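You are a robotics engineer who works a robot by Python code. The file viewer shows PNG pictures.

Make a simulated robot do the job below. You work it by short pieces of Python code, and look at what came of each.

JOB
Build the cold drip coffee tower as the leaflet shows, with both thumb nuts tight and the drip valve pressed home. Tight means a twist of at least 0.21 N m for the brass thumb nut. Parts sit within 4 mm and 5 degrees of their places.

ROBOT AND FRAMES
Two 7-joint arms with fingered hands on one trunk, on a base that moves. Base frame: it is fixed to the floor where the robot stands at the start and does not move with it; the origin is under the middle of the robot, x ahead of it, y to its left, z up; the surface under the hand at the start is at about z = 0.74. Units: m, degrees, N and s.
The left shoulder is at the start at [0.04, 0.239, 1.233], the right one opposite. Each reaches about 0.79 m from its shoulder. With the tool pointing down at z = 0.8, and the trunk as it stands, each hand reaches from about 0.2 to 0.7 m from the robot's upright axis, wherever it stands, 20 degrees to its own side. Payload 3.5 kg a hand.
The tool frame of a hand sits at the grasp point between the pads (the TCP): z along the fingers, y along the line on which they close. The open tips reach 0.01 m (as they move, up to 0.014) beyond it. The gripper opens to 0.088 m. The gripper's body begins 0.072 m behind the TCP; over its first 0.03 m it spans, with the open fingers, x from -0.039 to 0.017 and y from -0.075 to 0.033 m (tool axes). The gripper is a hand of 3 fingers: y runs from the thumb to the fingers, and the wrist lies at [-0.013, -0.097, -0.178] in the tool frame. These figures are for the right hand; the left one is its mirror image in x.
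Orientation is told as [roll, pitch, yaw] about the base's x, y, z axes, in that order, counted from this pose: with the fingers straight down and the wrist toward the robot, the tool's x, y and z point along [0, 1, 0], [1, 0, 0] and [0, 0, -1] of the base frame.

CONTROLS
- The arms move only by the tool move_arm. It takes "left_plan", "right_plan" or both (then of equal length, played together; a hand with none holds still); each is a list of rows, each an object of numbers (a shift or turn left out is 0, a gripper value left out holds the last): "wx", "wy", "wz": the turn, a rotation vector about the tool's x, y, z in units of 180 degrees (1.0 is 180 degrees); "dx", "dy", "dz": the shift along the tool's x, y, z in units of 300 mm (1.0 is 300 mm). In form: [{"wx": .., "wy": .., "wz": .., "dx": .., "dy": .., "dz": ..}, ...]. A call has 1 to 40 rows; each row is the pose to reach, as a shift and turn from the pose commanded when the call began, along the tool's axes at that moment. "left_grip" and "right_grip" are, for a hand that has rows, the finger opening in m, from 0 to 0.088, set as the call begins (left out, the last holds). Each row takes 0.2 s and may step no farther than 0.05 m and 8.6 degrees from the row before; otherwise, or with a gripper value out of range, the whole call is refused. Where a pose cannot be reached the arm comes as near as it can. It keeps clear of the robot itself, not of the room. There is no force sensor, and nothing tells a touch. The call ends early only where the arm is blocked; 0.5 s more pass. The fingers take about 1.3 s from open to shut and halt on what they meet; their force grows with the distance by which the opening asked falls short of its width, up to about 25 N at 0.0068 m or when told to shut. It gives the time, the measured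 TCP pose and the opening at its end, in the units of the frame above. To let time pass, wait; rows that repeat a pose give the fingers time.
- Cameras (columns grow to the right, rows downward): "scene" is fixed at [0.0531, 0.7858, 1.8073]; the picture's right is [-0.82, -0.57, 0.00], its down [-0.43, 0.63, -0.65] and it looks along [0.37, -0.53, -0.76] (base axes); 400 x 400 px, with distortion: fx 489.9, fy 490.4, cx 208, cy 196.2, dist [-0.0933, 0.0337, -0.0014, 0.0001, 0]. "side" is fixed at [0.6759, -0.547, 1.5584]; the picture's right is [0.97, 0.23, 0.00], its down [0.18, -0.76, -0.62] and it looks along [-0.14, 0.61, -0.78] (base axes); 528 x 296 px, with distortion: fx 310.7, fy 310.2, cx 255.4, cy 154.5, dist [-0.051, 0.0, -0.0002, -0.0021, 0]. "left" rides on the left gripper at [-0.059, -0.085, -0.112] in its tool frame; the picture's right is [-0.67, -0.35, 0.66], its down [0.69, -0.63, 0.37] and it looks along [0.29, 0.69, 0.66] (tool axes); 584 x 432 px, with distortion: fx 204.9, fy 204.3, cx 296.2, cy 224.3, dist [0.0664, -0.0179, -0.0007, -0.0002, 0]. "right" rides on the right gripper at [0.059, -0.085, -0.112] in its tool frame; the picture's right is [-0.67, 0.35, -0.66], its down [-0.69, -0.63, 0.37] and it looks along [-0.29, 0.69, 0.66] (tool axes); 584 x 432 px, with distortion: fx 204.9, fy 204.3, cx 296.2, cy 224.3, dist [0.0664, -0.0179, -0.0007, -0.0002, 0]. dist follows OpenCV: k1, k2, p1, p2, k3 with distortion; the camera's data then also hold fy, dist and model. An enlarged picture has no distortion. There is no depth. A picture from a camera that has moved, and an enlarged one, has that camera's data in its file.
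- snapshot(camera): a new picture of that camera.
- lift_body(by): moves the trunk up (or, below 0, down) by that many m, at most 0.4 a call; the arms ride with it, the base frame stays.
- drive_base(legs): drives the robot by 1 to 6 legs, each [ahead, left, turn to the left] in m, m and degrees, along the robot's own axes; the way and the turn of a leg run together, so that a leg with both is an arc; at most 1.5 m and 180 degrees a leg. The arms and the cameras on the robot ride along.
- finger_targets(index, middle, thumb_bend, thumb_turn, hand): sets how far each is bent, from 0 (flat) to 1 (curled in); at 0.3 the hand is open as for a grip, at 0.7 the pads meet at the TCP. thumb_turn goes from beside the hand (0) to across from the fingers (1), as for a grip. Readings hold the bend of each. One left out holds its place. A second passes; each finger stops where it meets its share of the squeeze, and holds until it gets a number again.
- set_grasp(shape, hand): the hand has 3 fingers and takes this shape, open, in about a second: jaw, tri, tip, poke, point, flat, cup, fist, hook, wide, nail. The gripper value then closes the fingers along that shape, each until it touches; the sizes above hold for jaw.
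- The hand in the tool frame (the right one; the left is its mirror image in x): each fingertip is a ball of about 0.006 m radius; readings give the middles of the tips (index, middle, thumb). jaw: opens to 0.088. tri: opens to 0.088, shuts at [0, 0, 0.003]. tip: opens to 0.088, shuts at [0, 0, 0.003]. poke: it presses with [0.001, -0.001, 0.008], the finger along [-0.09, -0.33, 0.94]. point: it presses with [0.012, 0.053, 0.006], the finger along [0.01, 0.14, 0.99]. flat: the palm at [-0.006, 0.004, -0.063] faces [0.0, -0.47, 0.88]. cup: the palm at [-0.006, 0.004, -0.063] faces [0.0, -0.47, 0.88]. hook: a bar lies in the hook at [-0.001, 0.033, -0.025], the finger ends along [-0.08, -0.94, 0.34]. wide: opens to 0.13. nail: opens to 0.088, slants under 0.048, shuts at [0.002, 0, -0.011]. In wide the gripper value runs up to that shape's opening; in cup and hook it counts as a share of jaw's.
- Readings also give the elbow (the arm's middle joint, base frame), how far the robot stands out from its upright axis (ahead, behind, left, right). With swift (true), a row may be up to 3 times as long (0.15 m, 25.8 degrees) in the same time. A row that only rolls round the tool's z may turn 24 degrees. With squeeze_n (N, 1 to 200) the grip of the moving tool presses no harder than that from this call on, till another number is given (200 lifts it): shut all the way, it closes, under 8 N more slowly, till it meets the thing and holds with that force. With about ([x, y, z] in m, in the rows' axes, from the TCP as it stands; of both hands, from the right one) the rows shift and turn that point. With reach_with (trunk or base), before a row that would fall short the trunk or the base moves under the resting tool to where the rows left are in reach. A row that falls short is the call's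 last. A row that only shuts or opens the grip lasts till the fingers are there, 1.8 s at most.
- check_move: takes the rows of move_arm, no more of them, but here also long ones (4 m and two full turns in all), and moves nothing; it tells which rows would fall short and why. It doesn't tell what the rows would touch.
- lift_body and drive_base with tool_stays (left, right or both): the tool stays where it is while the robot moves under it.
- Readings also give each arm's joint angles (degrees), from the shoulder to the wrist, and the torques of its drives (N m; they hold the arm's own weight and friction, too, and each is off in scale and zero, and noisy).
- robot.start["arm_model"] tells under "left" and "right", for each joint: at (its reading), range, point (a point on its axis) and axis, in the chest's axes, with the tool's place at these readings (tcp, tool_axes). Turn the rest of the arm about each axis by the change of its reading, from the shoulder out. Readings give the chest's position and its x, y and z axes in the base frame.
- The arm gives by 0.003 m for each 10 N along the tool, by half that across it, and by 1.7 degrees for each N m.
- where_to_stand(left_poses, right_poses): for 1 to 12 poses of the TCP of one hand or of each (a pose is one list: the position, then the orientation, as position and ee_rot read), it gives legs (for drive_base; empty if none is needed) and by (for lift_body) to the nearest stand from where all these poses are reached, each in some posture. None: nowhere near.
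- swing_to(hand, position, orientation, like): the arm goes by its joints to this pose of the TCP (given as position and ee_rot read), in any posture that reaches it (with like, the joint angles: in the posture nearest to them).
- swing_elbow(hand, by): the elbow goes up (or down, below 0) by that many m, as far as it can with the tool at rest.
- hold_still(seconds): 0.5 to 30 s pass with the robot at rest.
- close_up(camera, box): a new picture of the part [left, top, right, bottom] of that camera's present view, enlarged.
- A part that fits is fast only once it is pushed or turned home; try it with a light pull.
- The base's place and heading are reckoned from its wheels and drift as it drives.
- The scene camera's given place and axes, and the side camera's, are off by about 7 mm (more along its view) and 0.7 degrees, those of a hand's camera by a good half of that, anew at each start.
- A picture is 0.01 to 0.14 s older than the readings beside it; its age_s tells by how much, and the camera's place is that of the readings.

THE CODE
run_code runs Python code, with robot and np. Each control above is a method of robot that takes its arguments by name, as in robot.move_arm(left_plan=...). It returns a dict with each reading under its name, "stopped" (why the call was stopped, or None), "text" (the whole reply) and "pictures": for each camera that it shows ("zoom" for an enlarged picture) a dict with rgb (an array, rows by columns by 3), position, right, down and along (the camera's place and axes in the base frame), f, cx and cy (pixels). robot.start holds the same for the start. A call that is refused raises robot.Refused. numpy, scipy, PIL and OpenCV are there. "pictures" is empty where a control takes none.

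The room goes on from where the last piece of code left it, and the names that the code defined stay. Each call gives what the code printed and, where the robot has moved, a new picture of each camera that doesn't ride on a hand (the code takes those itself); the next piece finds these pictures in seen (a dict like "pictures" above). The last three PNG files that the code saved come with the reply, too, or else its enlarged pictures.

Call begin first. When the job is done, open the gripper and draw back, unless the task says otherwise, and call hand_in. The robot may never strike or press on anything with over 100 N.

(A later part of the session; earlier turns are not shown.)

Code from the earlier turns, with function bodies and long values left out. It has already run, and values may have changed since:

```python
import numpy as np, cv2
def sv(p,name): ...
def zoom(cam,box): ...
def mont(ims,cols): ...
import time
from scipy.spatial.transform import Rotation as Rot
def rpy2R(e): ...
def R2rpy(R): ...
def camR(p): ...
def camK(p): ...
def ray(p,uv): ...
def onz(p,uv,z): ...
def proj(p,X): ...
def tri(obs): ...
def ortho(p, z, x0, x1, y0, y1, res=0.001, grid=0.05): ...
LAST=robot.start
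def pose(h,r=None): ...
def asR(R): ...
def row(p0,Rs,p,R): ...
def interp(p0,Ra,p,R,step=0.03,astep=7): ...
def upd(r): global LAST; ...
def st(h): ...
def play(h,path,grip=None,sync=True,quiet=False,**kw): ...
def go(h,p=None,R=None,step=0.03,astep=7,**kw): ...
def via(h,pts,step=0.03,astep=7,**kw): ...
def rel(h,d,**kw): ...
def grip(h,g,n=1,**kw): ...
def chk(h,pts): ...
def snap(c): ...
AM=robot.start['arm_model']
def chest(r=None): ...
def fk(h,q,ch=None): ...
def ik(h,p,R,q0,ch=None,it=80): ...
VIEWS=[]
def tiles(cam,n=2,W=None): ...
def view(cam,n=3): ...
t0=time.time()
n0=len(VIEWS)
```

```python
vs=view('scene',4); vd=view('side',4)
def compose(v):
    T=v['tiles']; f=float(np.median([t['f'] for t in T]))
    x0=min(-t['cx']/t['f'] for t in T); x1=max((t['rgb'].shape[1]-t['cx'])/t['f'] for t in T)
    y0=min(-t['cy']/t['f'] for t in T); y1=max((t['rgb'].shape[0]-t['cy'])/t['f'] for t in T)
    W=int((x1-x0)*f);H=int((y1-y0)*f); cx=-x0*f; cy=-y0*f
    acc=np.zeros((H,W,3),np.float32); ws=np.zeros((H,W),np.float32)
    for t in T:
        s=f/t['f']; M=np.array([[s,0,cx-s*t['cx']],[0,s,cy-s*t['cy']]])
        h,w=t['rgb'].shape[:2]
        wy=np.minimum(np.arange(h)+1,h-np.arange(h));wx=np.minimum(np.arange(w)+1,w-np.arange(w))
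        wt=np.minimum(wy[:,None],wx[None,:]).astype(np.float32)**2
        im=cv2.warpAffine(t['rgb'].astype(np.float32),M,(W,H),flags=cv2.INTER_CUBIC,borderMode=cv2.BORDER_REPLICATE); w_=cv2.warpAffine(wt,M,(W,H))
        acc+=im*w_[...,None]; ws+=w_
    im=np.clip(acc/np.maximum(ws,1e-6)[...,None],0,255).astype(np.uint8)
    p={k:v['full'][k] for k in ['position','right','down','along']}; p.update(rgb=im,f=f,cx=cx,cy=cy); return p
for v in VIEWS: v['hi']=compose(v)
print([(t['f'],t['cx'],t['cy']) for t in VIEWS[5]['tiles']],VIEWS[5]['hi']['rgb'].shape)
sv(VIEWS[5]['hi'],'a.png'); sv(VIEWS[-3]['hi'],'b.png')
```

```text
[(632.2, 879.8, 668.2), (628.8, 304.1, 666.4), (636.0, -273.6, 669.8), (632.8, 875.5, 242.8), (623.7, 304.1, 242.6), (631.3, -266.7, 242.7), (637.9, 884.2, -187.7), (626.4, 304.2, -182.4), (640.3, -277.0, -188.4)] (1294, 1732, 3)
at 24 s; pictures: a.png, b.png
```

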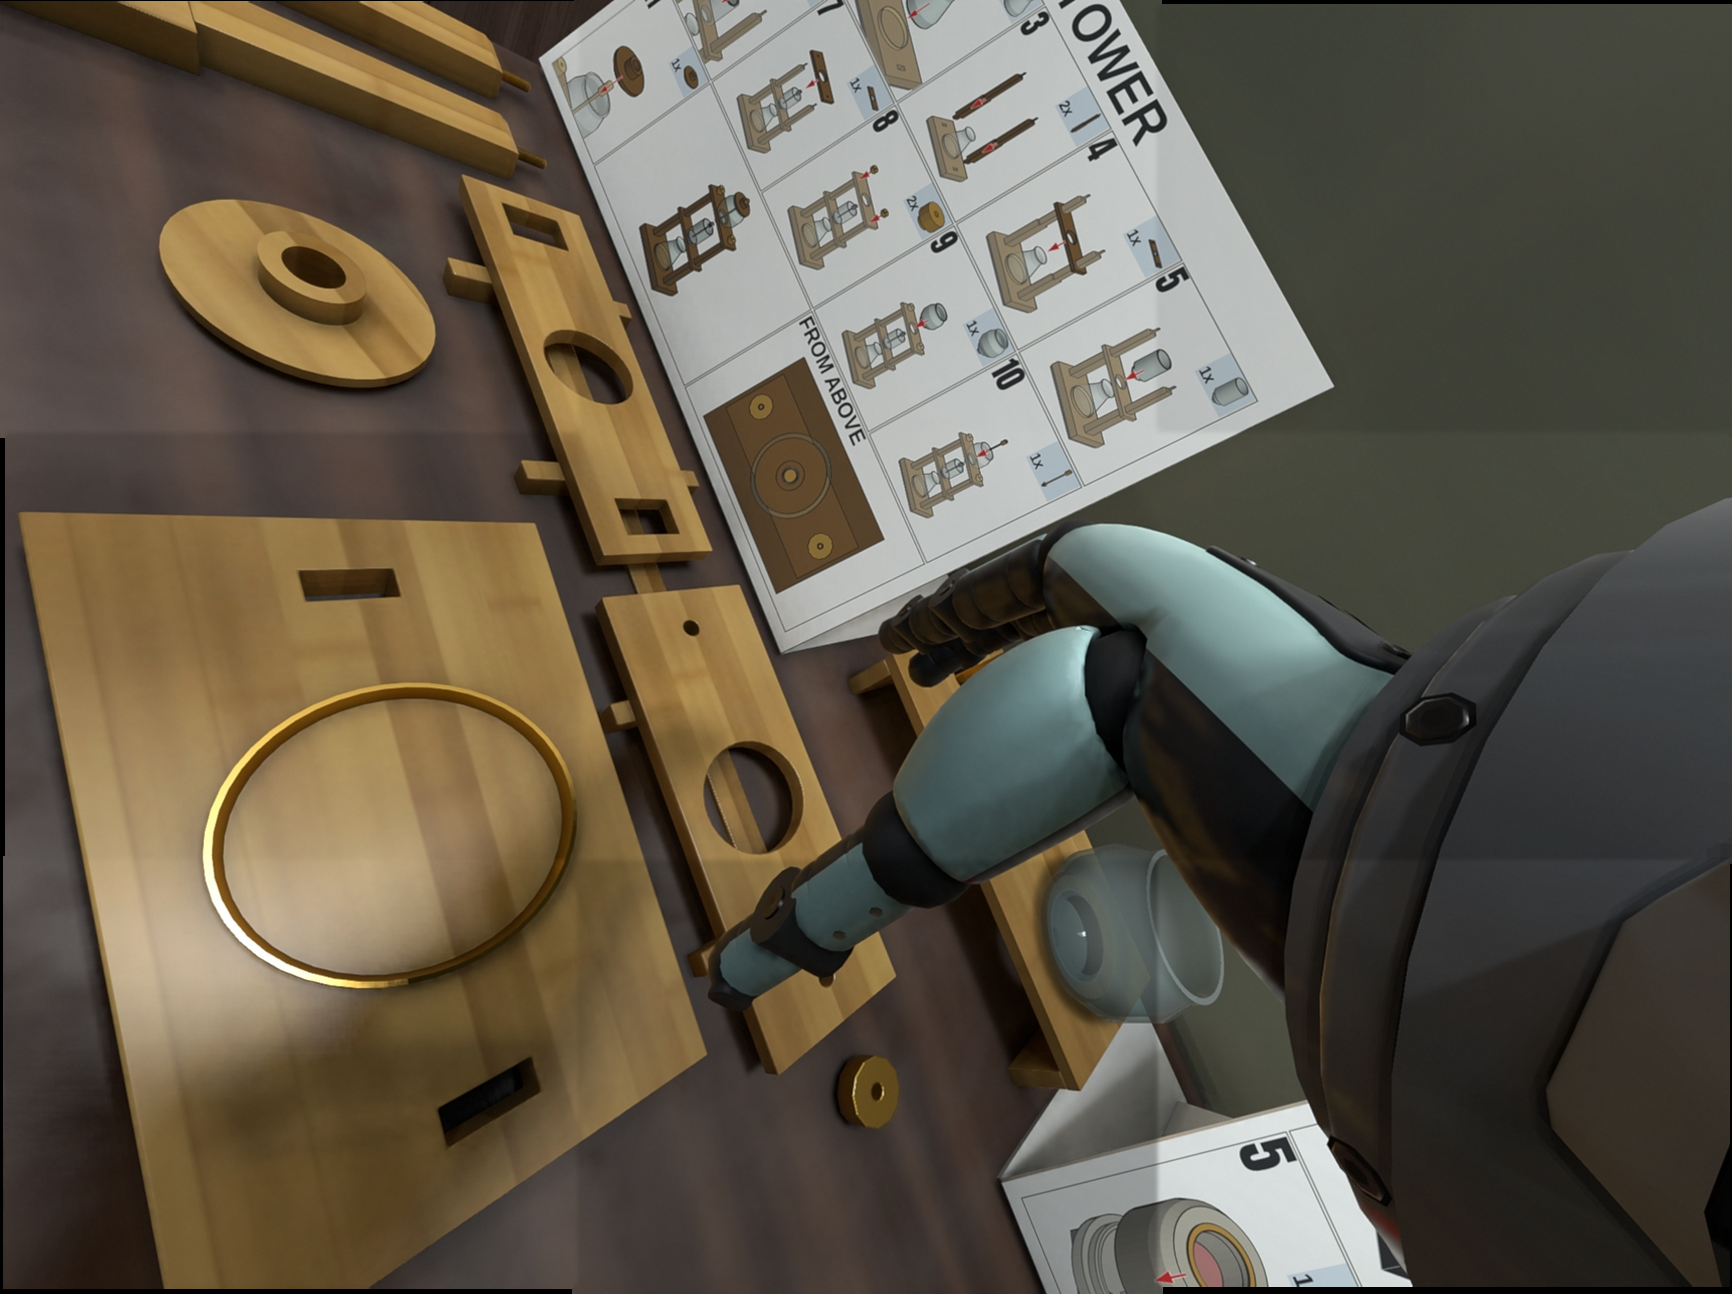

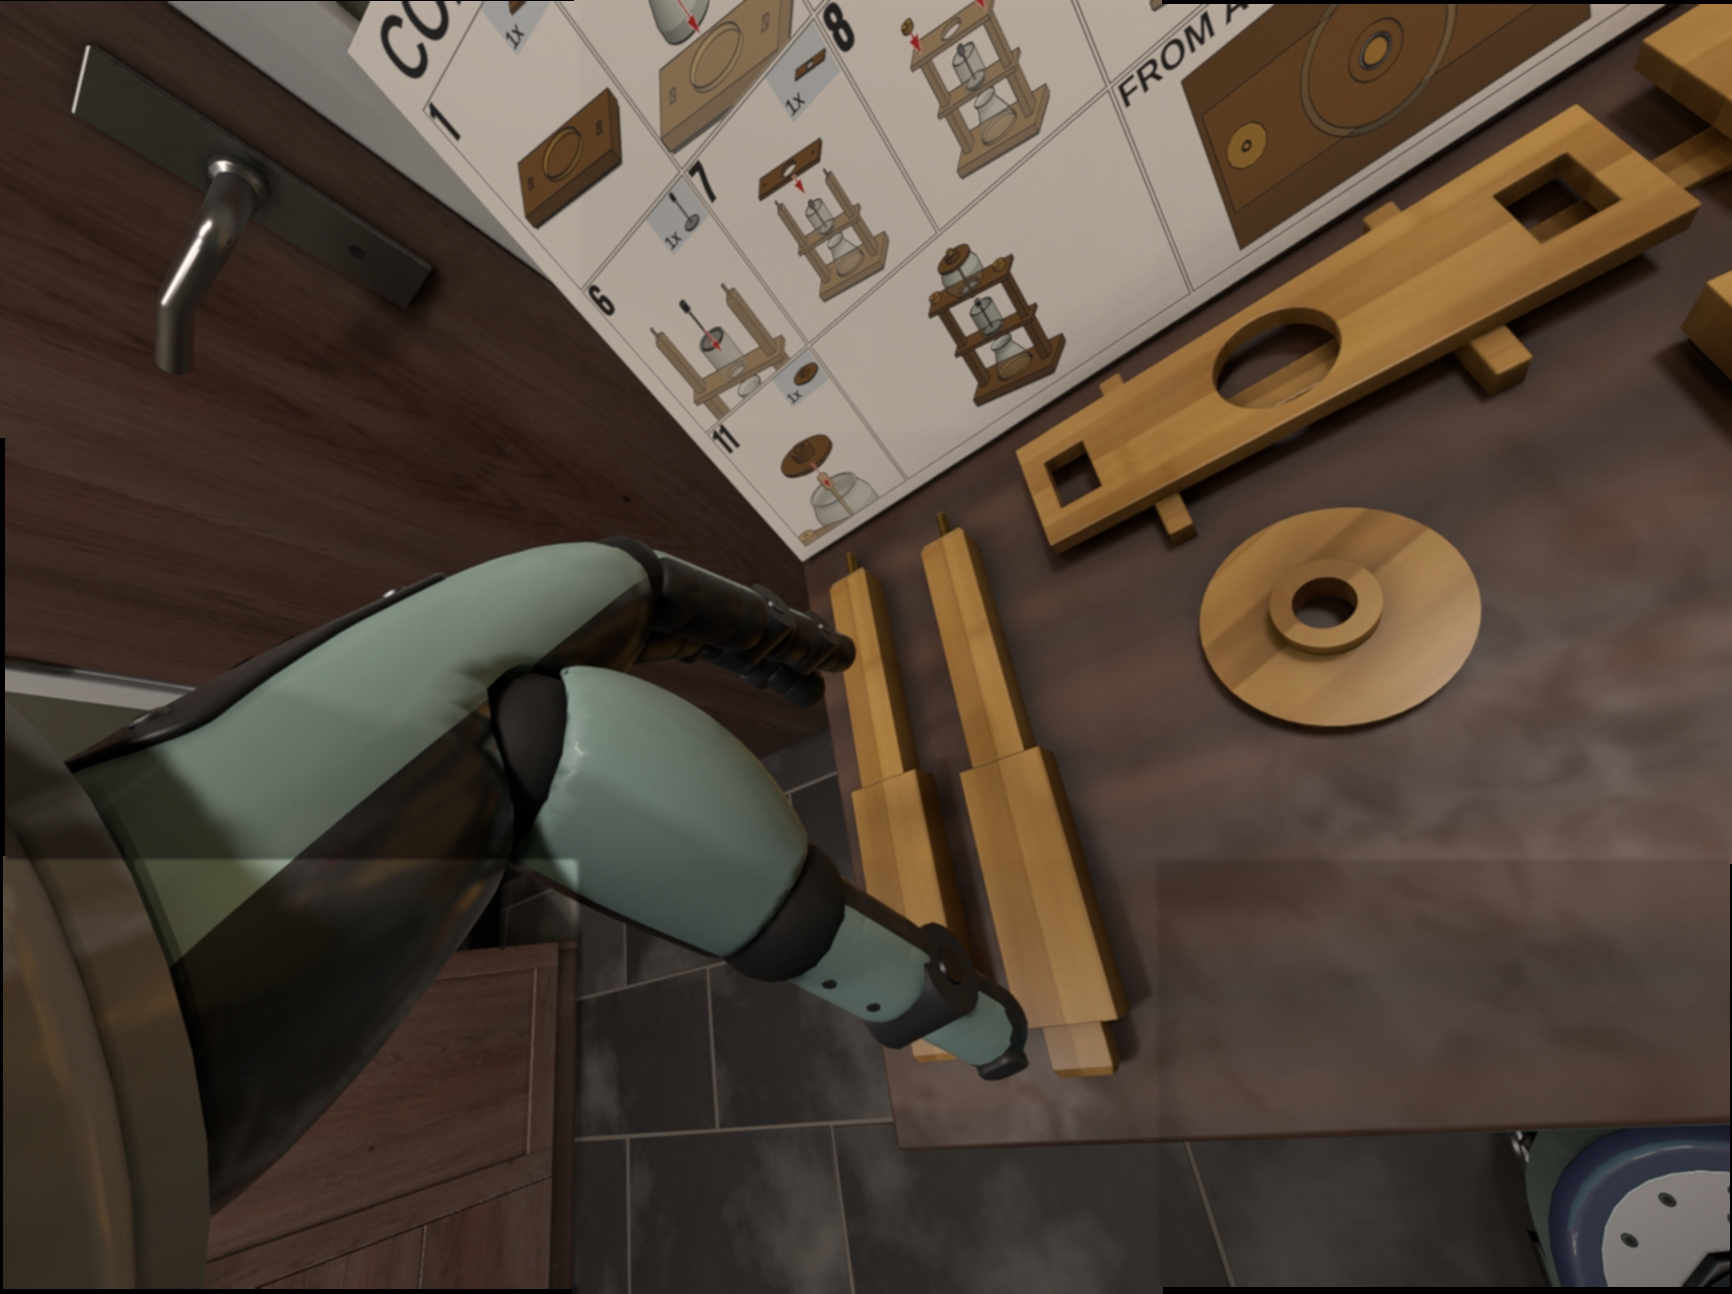

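```python
h5=VIEWS[5]['hi']; h14=VIEWS[14]['hi']
BL,e=tri([(h5,(540,62)),(h14,(805,560))]); print(BL,e)
BR=onz(h5,(782,653),BL[2]); print(BR)
sc=VIEWS[15]['full']
TR,e=tri([(h5,(1333,386)),(sc,(111.5,101.5))]); print(TR,e)
TL,e=tri([(h14,(347,53)),(sc,(5,213))]); print(TL,e)
def rect(p,O,U,V,w,h,res):
    a=np.arange(0,w,res); b=np.arange(0,h,res)
    A,B=np.meshgrid(a,b); P=O+A[...,None]*U+B[...,None]*V
    Xc=(P-p['position'])@camR(p)
    z=np.maximum(Xc[...,2],1e-3)
    u=Xc[...,0]/z*p['f']+p['cx']; v=Xc[...,1]/z*p['f']+p['cy']
    return cv2.remap(p['rgb'],u.astype(np.float32),v.astype(np.float32),cv2.INTER_CUBIC)
U=(BR-BL); Wd=np.linalg.norm(U); U/=Wd; V=(BR-TR); V-=U*(V@U); Hd=np.linalg.norm(V); V/=Hd; O=BL-V*Hd
print(Wd,Hd,U,V,O)
RL=[rect(v['hi'],O,U,V,Wd,Hd,0.0005) for v in VIEWS]
sv(cv2.resize(mont(RL,5),None,fx=0.4,fy=0.4,interpolation=cv2.INTER_AREA),'a.png')
sv(rect(VIEWS[11]['hi'],O,U,V,Wd,Hd,0.0003),'b.png')
```

```text
[0.6342 0.4951 0.7409] [1.7, 1.7]
[0.6958 0.0781 0.7409]
[0.8294 0.0987 1.0019] [2.8, 2.8]
[0.7641 0.5073 1.0109] [4.5, 4.5]
0.4215948567221332 0.2939120572727793 [ 0.1463 -0.9892  0.    ] [-0.4549 -0.0673 -0.888 ] [0.7679 0.5149 1.0019]
at 24 s; pictures: a.png, b.png
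```

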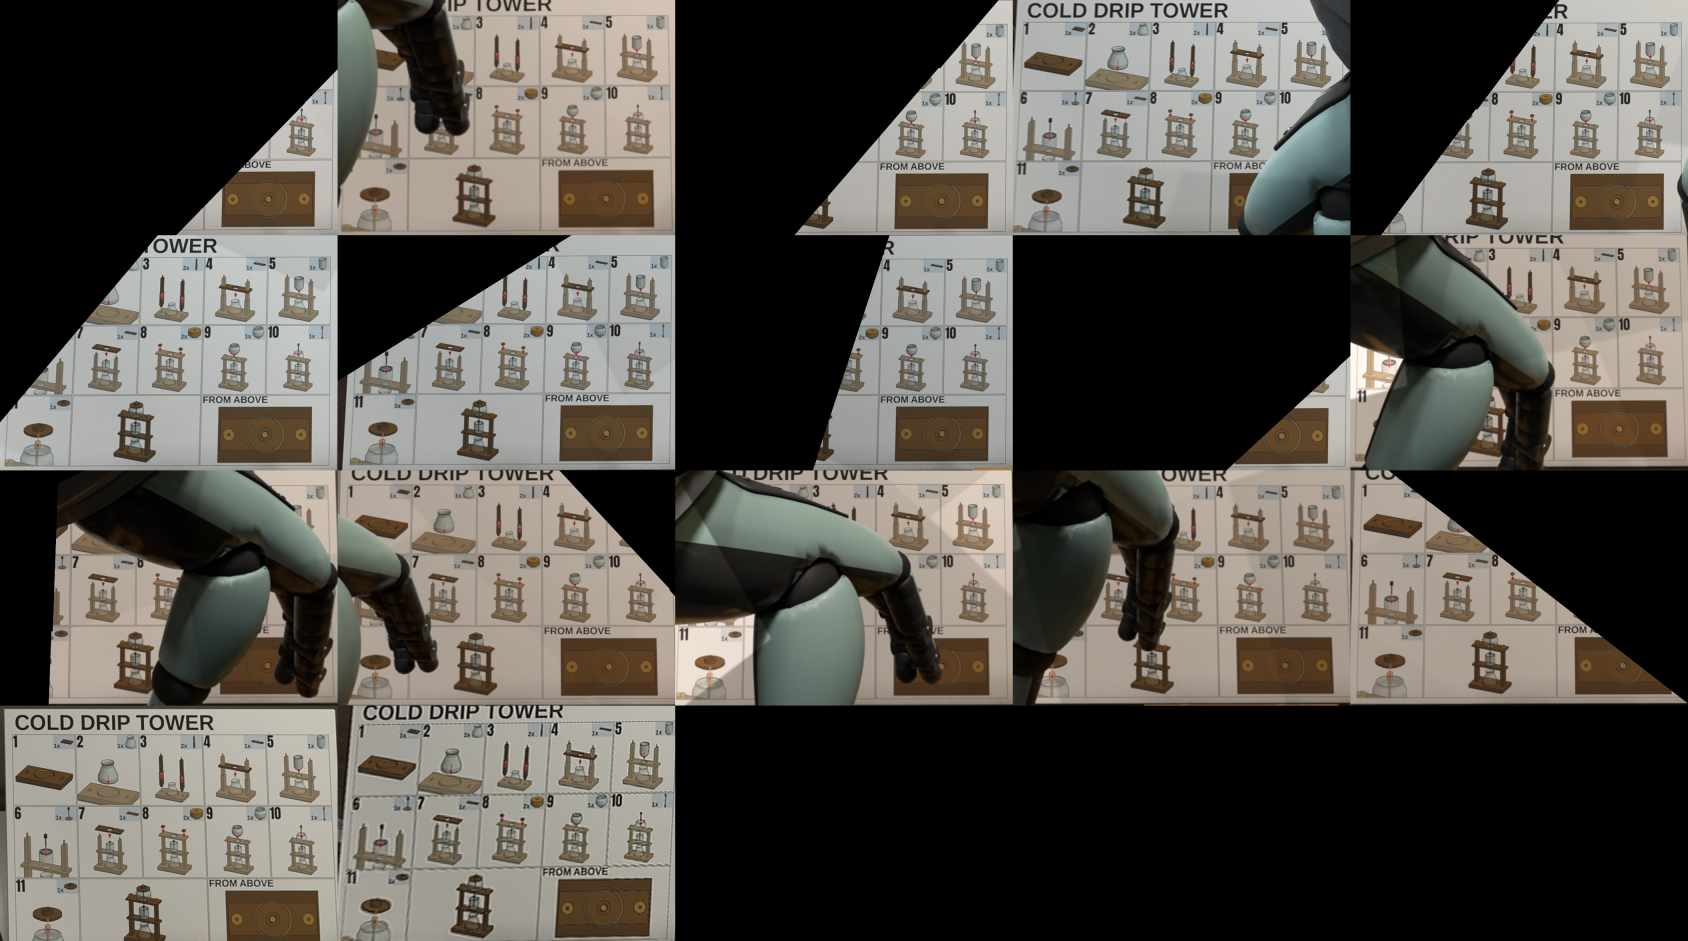

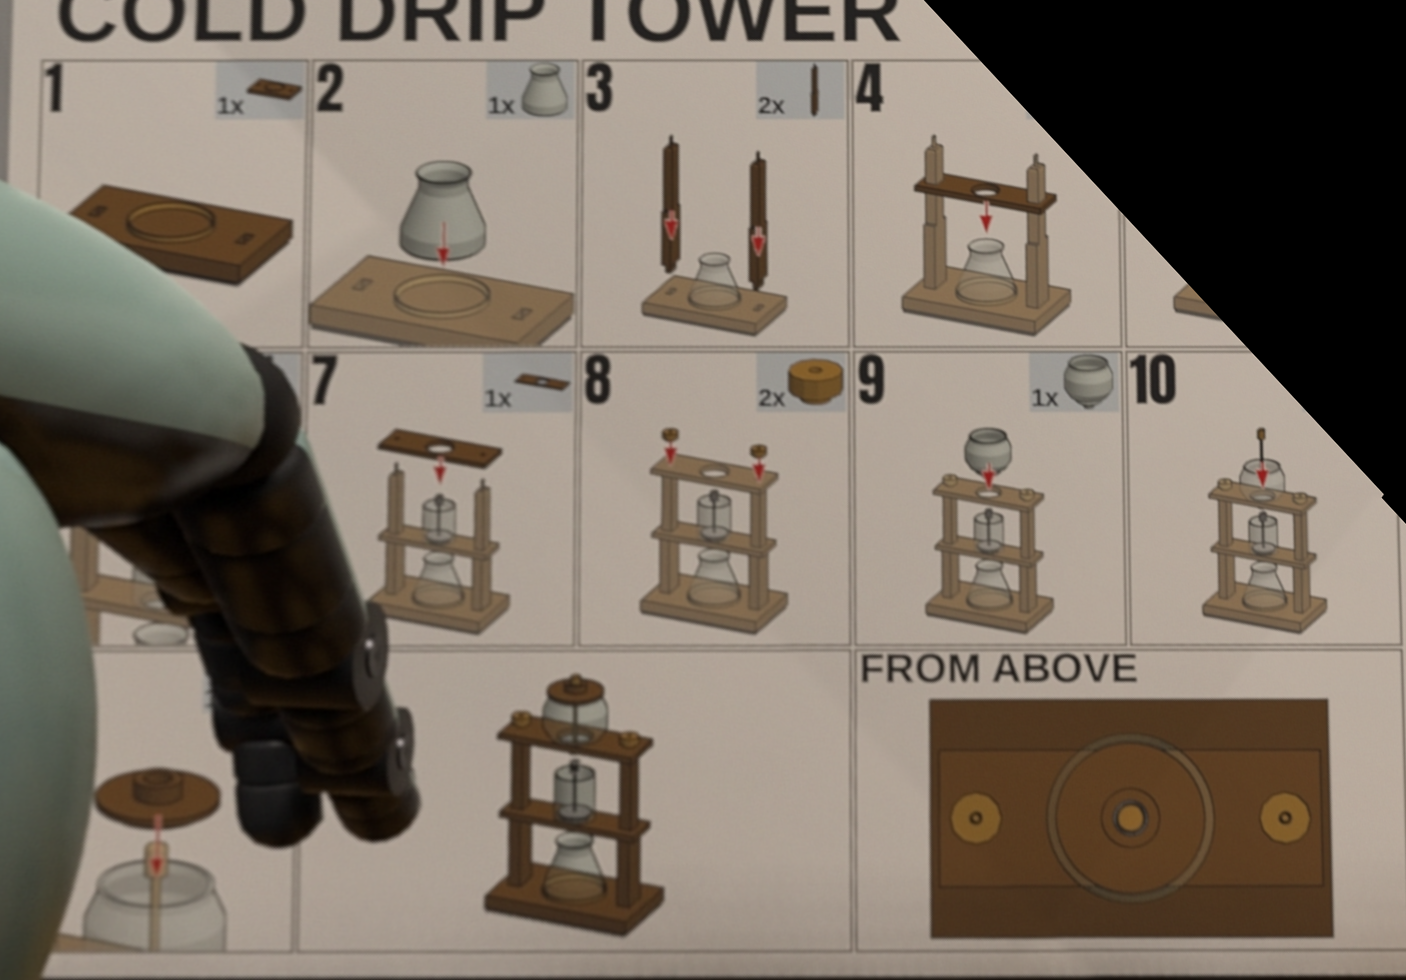

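```python
from scipy.optimize import least_squares
res=0.0005; m=0.02
O2=O-m*U-m*V
RL=[cv2.cvtColor(rect(v['hi'],O2,U,V,Wd+2*m,Hd+2*m,res),cv2.COLOR_RGB2GRAY) for v in VIEWS]
sift=cv2.SIFT_create(3000)
KD=[sift.detectAndCompute(g,None) for g in RL]
ref=15; G=cv2.GaussianBlur(RL[ref],(0,0),1.0)
msk=np.zeros_like(G); msk[70:-50,60:-60]=255
F=cv2.goodFeaturesToTrack(G,220,0.02,22,mask=msk,blockSize=9)[:,0]
def submatch(img,tpl,c,R=3):
    h=tpl.shape[0]; w=cv2.getRectSubPix(img,(h+2*R,h+2*R),(float(c[0]),float(c[1])))
    s=cv2.matchTemplate(w,tpl,cv2.TM_CCOEFF_NORMED); _,mx,_,l=cv2.minMaxLoc(s)
    if min(l)==0 or max(l)==2*R: return None,0
    dx=0.5*(s[l[1],l[0]-1]-s[l[1],l[0]+1])/(s[l[1],l[0]-1]-2*mx+s[l[1],l[0]+1]); dy=0.5*(s[l[1]-1,l[0]]-s[l[1]+1,l[0]])/(s[l[1]-1,l[0]]-2*mx+s[l[1]+1,l[0]])
    return np.array([c[0]+l[0]-R+dx,c[1]+l[1]-R+dy]),mx
OBS=[]
for i,v in enumerate(VIEWS):
    if i==ref: H=np.eye(3)
    else:
        ms=cv2.BFMatcher().knnMatch(KD[ref][1],KD[i][1],k=2)
        ms=[a for a,b in ms if a.distance<0.85*b.distance and np.linalg.norm(np.array(KD[ref][0][a.queryIdx].pt)-KD[i][0][a.trainIdx].pt)<60]
        if len(ms)<12: print(i,'few'); continue
        H,inl=cv2.findHomography(np.array([KD[ref][0][a.queryIdx].pt for a in ms]),np.array([KD[i][0][a.trainIdx].pt for a in ms]),cv2.RANSAC,1.5)
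    Wp=cv2.GaussianBlur(cv2.warpPerspective(RL[i],H,G.shape[::-1],flags=cv2.INTER_CUBIC|cv2.WARP_INVERSE_MAP),(0,0),1.0)
    n=0
    for j,c in enumerate(F):
        c2,s=submatch(Wp,cv2.getRectSubPix(G,(31,31),(float(c[0]),float(c[1]))),c)
        if s>0.9:
            q=H@np.r_[c2,1]; q=q[:2]/q[2]; X=O2+q[0]*res*U+q[1]*res*V
            Xc=(X-v['hi']['position'])@camR(v['hi']); OBS.append((i,j,Xc[0]/Xc[2],Xc[1]/Xc[2])); n+=1
    print(i,v['cam'],n,end='; ')
OBS=np.array(OBS)
CAMS=['left','right','scene','side']
vi=OBS[:,0].astype(int); fj=OBS[:,1].astype(int)
PC=np.array([v['hi']['position'] for v in VIEWS]); RC=np.array([camR(v['hi']) for v in VIEWS]); ci=np.array([CAMS.index(v['cam']) for v in VIEWS])
def unpack(x):
    c=x[:24].reshape(4,6); pv=x[24:24+6*len(VIEWS)].reshape(-1,6); pl=x[24+6*len(VIEWS):]
    return c,pv,pl
def model(x):
    c,pv,pl=unpack(x)
    d=c[ci]+pv
    P=PC+np.einsum('nij,nj->ni',RC,d[:,:3]); R=RC@Rot.from_rotvec(d[:,3:]).as_matrix()
    # leaflet points: ray of the reference view cut with a plane
    N=np.cross(U,V)+pl[0]*U+pl[1]*V; P0=O+Wd/2*U+Hd/2*V+pl[2]*np.cross(U,V)
    Xr=O2+F[:,:1]*res*U+F[:,1:]*res*V; rr=((Xr-PC[ref])@RC[ref])@R[ref].T
    X=P[ref]+rr*(((P0-P[ref])@N)/(rr@N))[:,None]
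    return P,R,X
def resid(x):
    c,pv,pl=unpack(x); P,R,X=model(x)
    Xc=np.einsum('ni,nij->nj',X[fj]-P[vi],R[vi])
    e=(Xc[:,:2]/Xc[:,2:]-OBS[:,2:])*Xc[:,2:]/0.0003
    sp=np.where(ci[:,None]<2,np.array([.0003]*3+[.0012]*3),1e-5)
    return np.r_[e.ravel(),(c/np.array([[.004]*3+[.007]*3]*2+[[.008]*3+[.012]*3]*2)).ravel(),(pv/sp).ravel()]
sol=least_squares(resid,np.zeros(24+6*len(VIEWS)+3),x_scale=0.001)
c,pv,pl=unpack(sol.x); print(); print(c[:,:3]*1000,np.degrees(c[:,3:])); print(np.c_[pv[:,:3]*1000,np.degrees(pv[:,3:])].round(2)); print(pl, np.sqrt(np.mean(sol.fun[:2*len(OBS)]**2))*0.3,'mm')
cov=np.linalg.inv(sol.jac.T@sol.jac); print(np.sqrt(np.diag(cov))[:24].reshape(4,6)*1000)
```

```text
0 right 15; 1 left 166; 2 right 59; 3 right 192; 4 right 121; 5 right 164; 6 right 158; 7 right 83; 8 right 4; 9 left 112; 10 left 48; 11 left 171; 12 left 87; 13 left 123; 14 left 93; 15 scene 216; 16 side 212; 
[[  4.2048  -1.7235   8.8932]
 [  4.1114   4.6872  -2.3479]
 [  1.6211   3.8225 -13.1841]
 [ -4.7515   2.6567  -8.6694]] [[ 0.0135  0.068   0.1832]
 [ 0.0647 -0.3121  0.1953]
 [ 0.5598 -0.3729  0.4695]
 [ 0.1858  0.1721  0.436 ]]
[[ 0.07  0.08  0.07 -0.05  0.02  0.01]
 [ 0.01 -0.72 -0.42  0.09 -0.03  0.04]
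 [ 0.09  0.17 -0.48  0.11  0.08 -0.05]
 [ 0.31 -0.16  0.56 -0.11  0.04  0.09]
 [-0.02 -0.25 -0.09  0.12  0.05 -0.07]
 [ 0.06  0.15  0.67 -0.11 -0.06  0.01]
 [-0.39 -0.12 -0.35 -0.01 -0.06  0.03]
 [-0.21  0.34 -0.26 -0.06 -0.1  -0.06]
 [ 0.1  -0.19 -0.13  0.1   0.02  0.05]
 [-0.01 -0.16  0.49  0.05  0.06 -0.02]
 [-0.23 -0.06 -0.03 -0.02 -0.05  0.04]
 [ 0.08  0.44 -0.11 -0.04  0.01 -0.06]
 [ 0.21  0.02  0.08 -0.04  0.04  0.02]
 [-0.03  0.18  0.16 -0.02 -0.01 -0.02]
 [-0.01  0.3  -0.13 -0.03 -0.02  0.01]
 [ 0.    0.   -0.    0.   -0.    0.  ]
 [-0.    0.   -0.    0.    0.    0.  ]]
[-0.0011  0.0467  0.0021] 0.0754953517689588 mm
[[0.3891 0.2984 0.4606 0.9159 0.8803 0.8994]
 [0.3416 0.3683 0.4992 0.9362 0.8267 0.8649]
 [1.1346 0.9688 1.082  0.7577 0.9147 0.8272]
 [0.8424 0.8074 0.9253 0.7613 0.8466 0.9275]]
at 24 s; pictures: none, as the robot has not moved
```

```python
CAL={k:c[i].copy() for i,k in enumerate(CAMS)}
def fix(p,cam,extra=0):
    d=CAL[cam]+extra; R=camR(p); q=dict(p); q['position']=np.array(p['position'])+R@d[:3]
    R=R@Rot.from_rotvec(d[3:]).as_matrix(); q['right'],q['down'],q['along']=R.T; q['cam']=cam; return q
for i,v in enumerate(VIEWS): v['c']=fix(v['hi'],v['cam'],pv[i])
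def crop(p,X,half=60,s=3,marks=None):
    u=proj(p,X)[0]; im=cv2.getRectSubPix(p['rgb'],(2*half+1,2*half+1),(float(u[0]),float(u[1])))
    im=cv2.resize(im,None,fx=s,fy=s,interpolation=cv2.INTER_CUBIC); return im
C5=VIEWS[5]['c']; C14=VIEWS[14]['c']
print(tri([(C5,(462,177)),(C14,(1049,547))]), tri([(C5,(712,549)),(C14,(1578,105))]),tri([(C5,(19,512)),(C14,(1717,274))]),tri([(C5,(536,522)),(C14,(1644,38))]))
sv(mont([ortho(VIEWS[i]['c'],0.765,0.42,0.72,-0.13,0.37,0.0006) for i in [2,6,9,12,15,16]],2),'a.png')
```

```text
(array([0.5667, 0.324 , 0.7593]), [0.2, 0.2]) (array([0.652 , 0.1228, 0.7625]), [0.5, 0.5]) (array([0.4893, 0.1199, 0.8126]), [55.5, 55.5]) (array([0.585 , 0.1237, 0.8024]), [31.3, 31.3])
at 24 s; pictures: a.png
```

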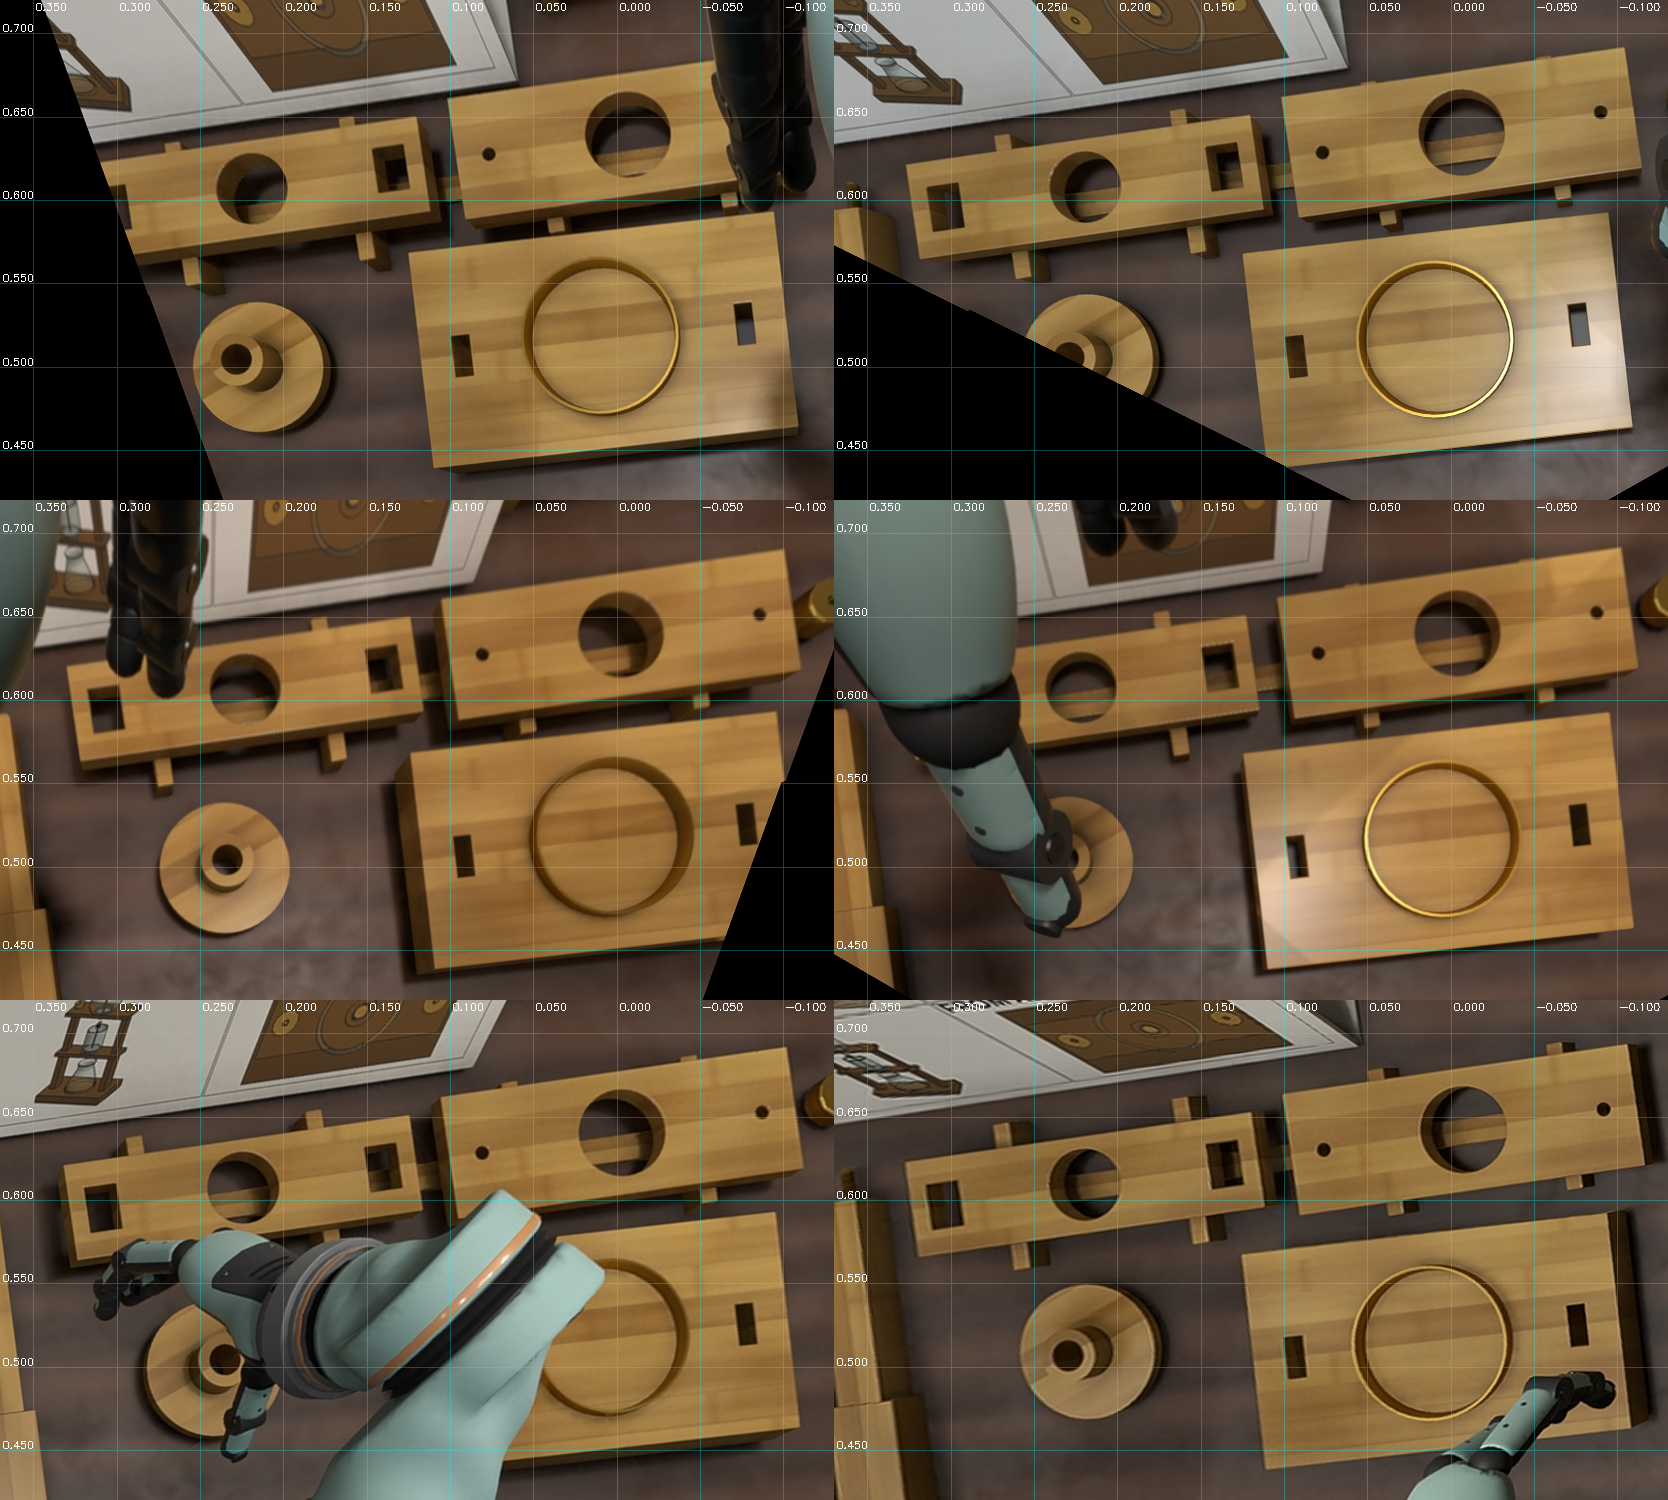

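```python
from scipy.ndimage import map_coordinates
def pj(p,X):
    if 'dist' in p: return proj(p,X)
    Xc=(np.atleast_2d(X)-p['position'])@camR(p); return Xc[:,:2]/Xc[:,2:]*p['f']+[p['cx'],p['cy']]
def Rz(d): return Rot.from_euler('z',d,degrees=True).as_matrix()
def seg(a,b,n=8,m=0.12):
    a=np.array(a,float);b=np.array(b,float); t=np.linspace(m,1-m,n)[:,None]; return np.c_[a+(b-a)*t,np.tile((b-a)/np.linalg.norm(b-a),(n,1))]
def rec(cx,cy,z,a,b,n=8):
    C=[(cx-a/2,cy-b/2,z),(cx+a/2,cy-b/2,z),(cx+a/2,cy+b/2,z),(cx-a/2,cy+b/2,z)]
    return np.vstack([seg(C[i],C[(i+1)%4],n) for i in range(4)])
def circ(cx,cy,z,r,n=24):
    t=np.linspace(0,2*np.pi,n,endpoint=False); return np.c_[cx+r*np.cos(t),cy+r*np.sin(t),np.full(n,z),-np.sin(t),np.cos(t),np.zeros(n)]
def xf(E,p,R): return np.c_[E[:,:3]@R.T+p,E[:,3:]@R.T]
def edgefind(p,E,rng,thr=2.5):
    if '_g' not in p: p['_g']=cv2.GaussianBlur(p['rgb'].astype(np.float32),(0,0),0.8)
    g=p['_g']; u=pj(p,E[:,:3]); t=pj(p,E[:,:3]+1e-4*E[:,3:])-u; t/=np.linalg.norm(t,axis=1)[:,None]+1e-12; n=np.c_[-t[:,1],t[:,0]]
    depth=((E[:,:3]-p['position'])@camR(p))[:,2]; pxm=p['f']/np.maximum(depth,1e-3)
    out=[]
    for k in range(len(E)):
        if depth[k]<0.02 or not(6<u[k,0]<g.shape[1]-6 and 6<u[k,1]<g.shape[0]-6): continue
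        R=max(2.0,rng*pxm[k]); s=np.arange(-R-1,R+1.01,0.5)
        P=u[k]+s[:,None,None]*n[k]+np.array([-2,-1,0,1,2])[None,:,None]*t[k]
        pr=cv2.remap(g,P[...,0].astype(np.float32),P[...,1].astype(np.float32),cv2.INTER_LINEAR).mean(1)
        d=np.linalg.norm(pr[2:]-pr[:-2],axis=1); j=np.argmax(d)
        if j==0 or j==len(d)-1 or d[j]<thr*1.7: continue
        o=0.5*(d[j-1]-d[j+1])/(d[j-1]-2*d[j]+d[j+1]-1e-9)
        out.append((k,*(u[k]+(s[j+1]+0.5*o)*n[k]),*n[k],pxm[k]))
    return np.array(out).reshape(-1,6)
def fit(modelf,x0,views,rngs=(0.003,0.002,0.0012,0.001),free=None,prior=None,thr=2.5,quiet=False):
    x=dict(x0); keys=list(free or x0.keys())
    def call(xx,p): return modelf(xx,p) if modelf.__code__.co_argcount==2 else modelf(xx)
    for rng in rngs:
        M=[edgefind(p,call(x,p),rng,thr) for p in views]
        def r(v,split=False):
            xx=dict(x); xx.update(zip(keys,v)); o=[]
            for p,m in zip(views,M):
                if len(m)==0: o.append(np.zeros(0)); continue
                u=pj(p,call(xx,p)[m[:,0].astype(int),:3]); o.append(((u-m[:,1:3])*m[:,3:5]).sum(1)/m[:,5]*1000)
            if split: return o
            if prior: o.append(np.array([(xx[k]-x0[k])/s*0.3 for k,s in prior.items()]))
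            return np.concatenate(o)
        s=least_squares(r,[x[k] for k in keys],loss='cauchy',f_scale=rng*1000/4,x_scale='jac'); x.update(zip(keys,s.x))
    o=r(s.x,True)
    if not quiet: print({k:round(float(v),4) for k,v in x.items()}); print('  n,med res mm',[(len(a),round(float(np.median(np.abs(a))),2)) for a in o if len(a)])
    return x
def overlay(p,E,pad=30,size=560,col=(255,0,0)):
    u=pj(p,E[:,:3]); a=u.min(0)-pad; b=u.max(0)+pad; s=size/(b-a).max(); c=(a+b)/2
    M=np.array([[s,0,size/2-s*c[0]],[0,s,size/2-s*c[1]]]); im=cv2.warpAffine(p['rgb'],M,(size,size),flags=cv2.INTER_CUBIC)
    for q in u@M[:,:2].T+M[:,2]: cv2.circle(im,(int(q[0]*16),int(q[1]*16)),20,col,-1,cv2.LINE_AA,4)
    return im
def m_base(x):
    E=np.vstack([rec(0,0,0,x['a'],x['b'],12),rec(0,x['s'],0,x['ma'],x['mb'],5),rec(0,-x['s'],0,x['ma'],x['mb'],5)])
    return xf(E,[x['x'],x['y'],x['z']],Rz(x['yaw']))
ALL=[v['c'] for v in VIEWS]
BASE=fit(m_base,dict(x=.516,y=.009,z=.764,yaw=6.4,a=.13,b=.22,s=.085,ma=.025,mb=.012),ALL)
def m_mid(x):
    E=np.vstack([rec(0,0,0,x['a'],x['b'],12),rec(0,x['s'],0,x['ma'],x['mb'],5),rec(0,-x['s'],0,x['ma'],x['mb'],5),circ(0,0,0,x['r'])])
    return xf(E,[x['x'],x['y'],x['z']],Rz(x['yaw']))
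MID=fit(m_mid,dict(x=.608,y=.221,z=.761,yaw=8,a=.057,b=.21,s=.085,ma=.027,mb=.019,r=.021),ALL)
def m_top(x):
    E=np.vstack([rec(0,0,0,x['a'],x['b'],12),circ(0,x['s'],0,x['h'],10),circ(0,-x['s'],0,x['h'],10),circ(0,0,0,x['r'])])
    return xf(E,[x['x'],x['y'],x['z']],Rz(x['yaw']))
TOP=fit(m_top,dict(x=.640,y=-.005,z=.761,yaw=8.4,a=.074,b=.21,s=.085,h=.004,r=.026),ALL)
sv(mont([overlay(ALL[i],f(x)) for i in [5,12] for f,x in [(m_base,BASE),(m_mid,MID),(m_top,TOP)]],3),'a.png')
```

```text
{'x': 0.5158, 'y': 0.0079, 'z': 0.7659, 'yaw': 6.4724, 'a': 0.13, 'b': 0.2202, 's': 0.0851, 'ma': 0.025, 'mb': 0.0109}
  n,med res mm [(79, 0.11), (62, 0.22), (88, 0.13), (71, 0.14), (86, 0.18), (86, 0.06), (88, 0.05), (86, 0.33), (79, 0.15), (77, 0.12), (88, 0.11), (8, 0.05), (88, 0.14), (41, 0.12), (54, 0.07), (87, 0.18)]
{'x': 0.6093, 'y': 0.2226, 'z': 0.7619, 'yaw': 8.237, 'a': 0.0581, 'b': 0.2104, 's': 0.0852, 'ma': 0.0274, 'mb': 0.0195, 'r': 0.0215}
  n,med res mm [(62, 0.04), (112, 0.14), (86, 0.09), (89, 0.14), (112, 0.07), (112, 0.07), (112, 0.06), (65, 0.09), (52, 0.08), (108, 0.09), (100, 0.07), (110, 0.05), (74, 0.11), (112, 0.15), (112, 0.08), (107, 0.09), (112, 0.1)]
{'x': 0.6424, 'y': -0.0054, 'z': 0.7618, 'yaw': 8.2452, 'a': 0.074, 'b': 0.2102, 's': 0.0851, 'h': 0.0038, 'r': 0.026}
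  n,med res mm [(92, 0.1), (92, 0.1), (69, 0.06), (28, 0.09), (49, 0.1), (85, 0.09), (92, 0.07), (92, 0.09), (92, 0.12), (92, 0.09), (92, 0.17), (43, 0.09), (92, 0.16), (72, 0.11), (6, 0.19), (90, 0.05), (92, 0.09)]
at 24 s; pictures: a.png
```

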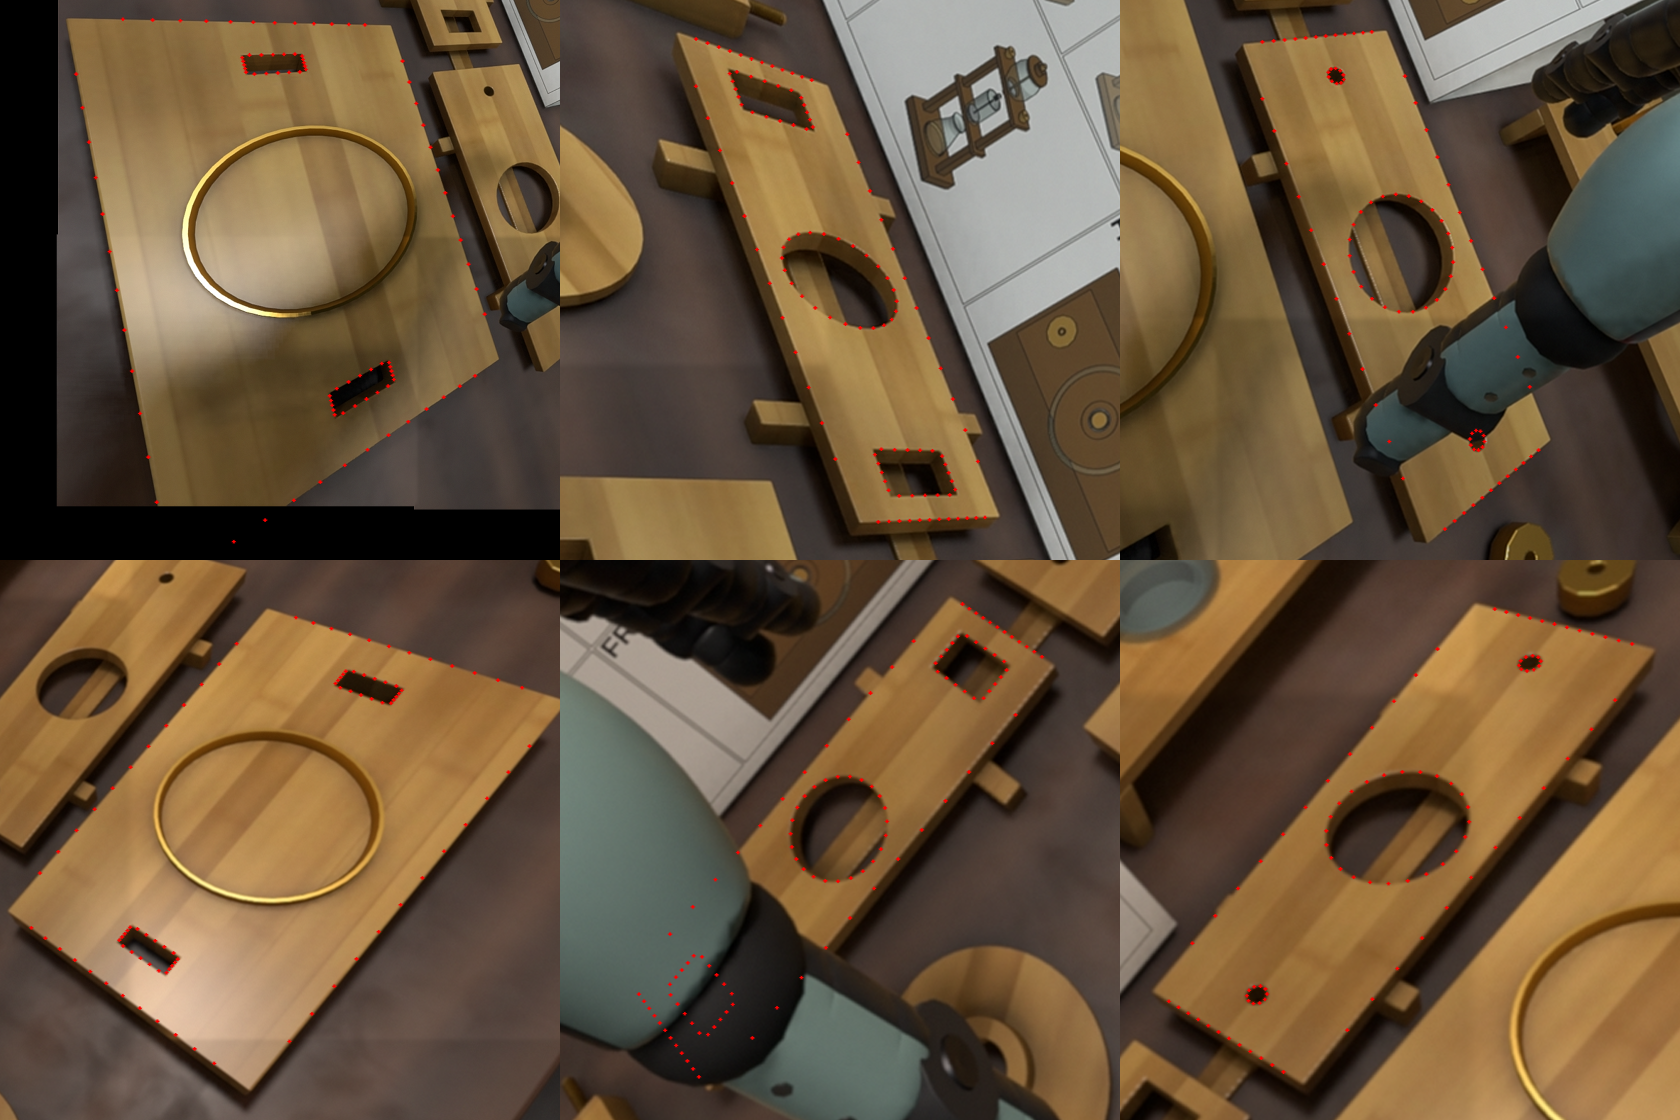

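```python
sv(mont([ortho(ALL[i],0.758,0.33,0.64,0.31,0.48,0.0003,grid=0.02) for i in [15,16,13]],3),'a.png')
sv(VIEWS[13]['c'],'b.png')
```

```text
at 24 s; pictures: a.png, b.png
```

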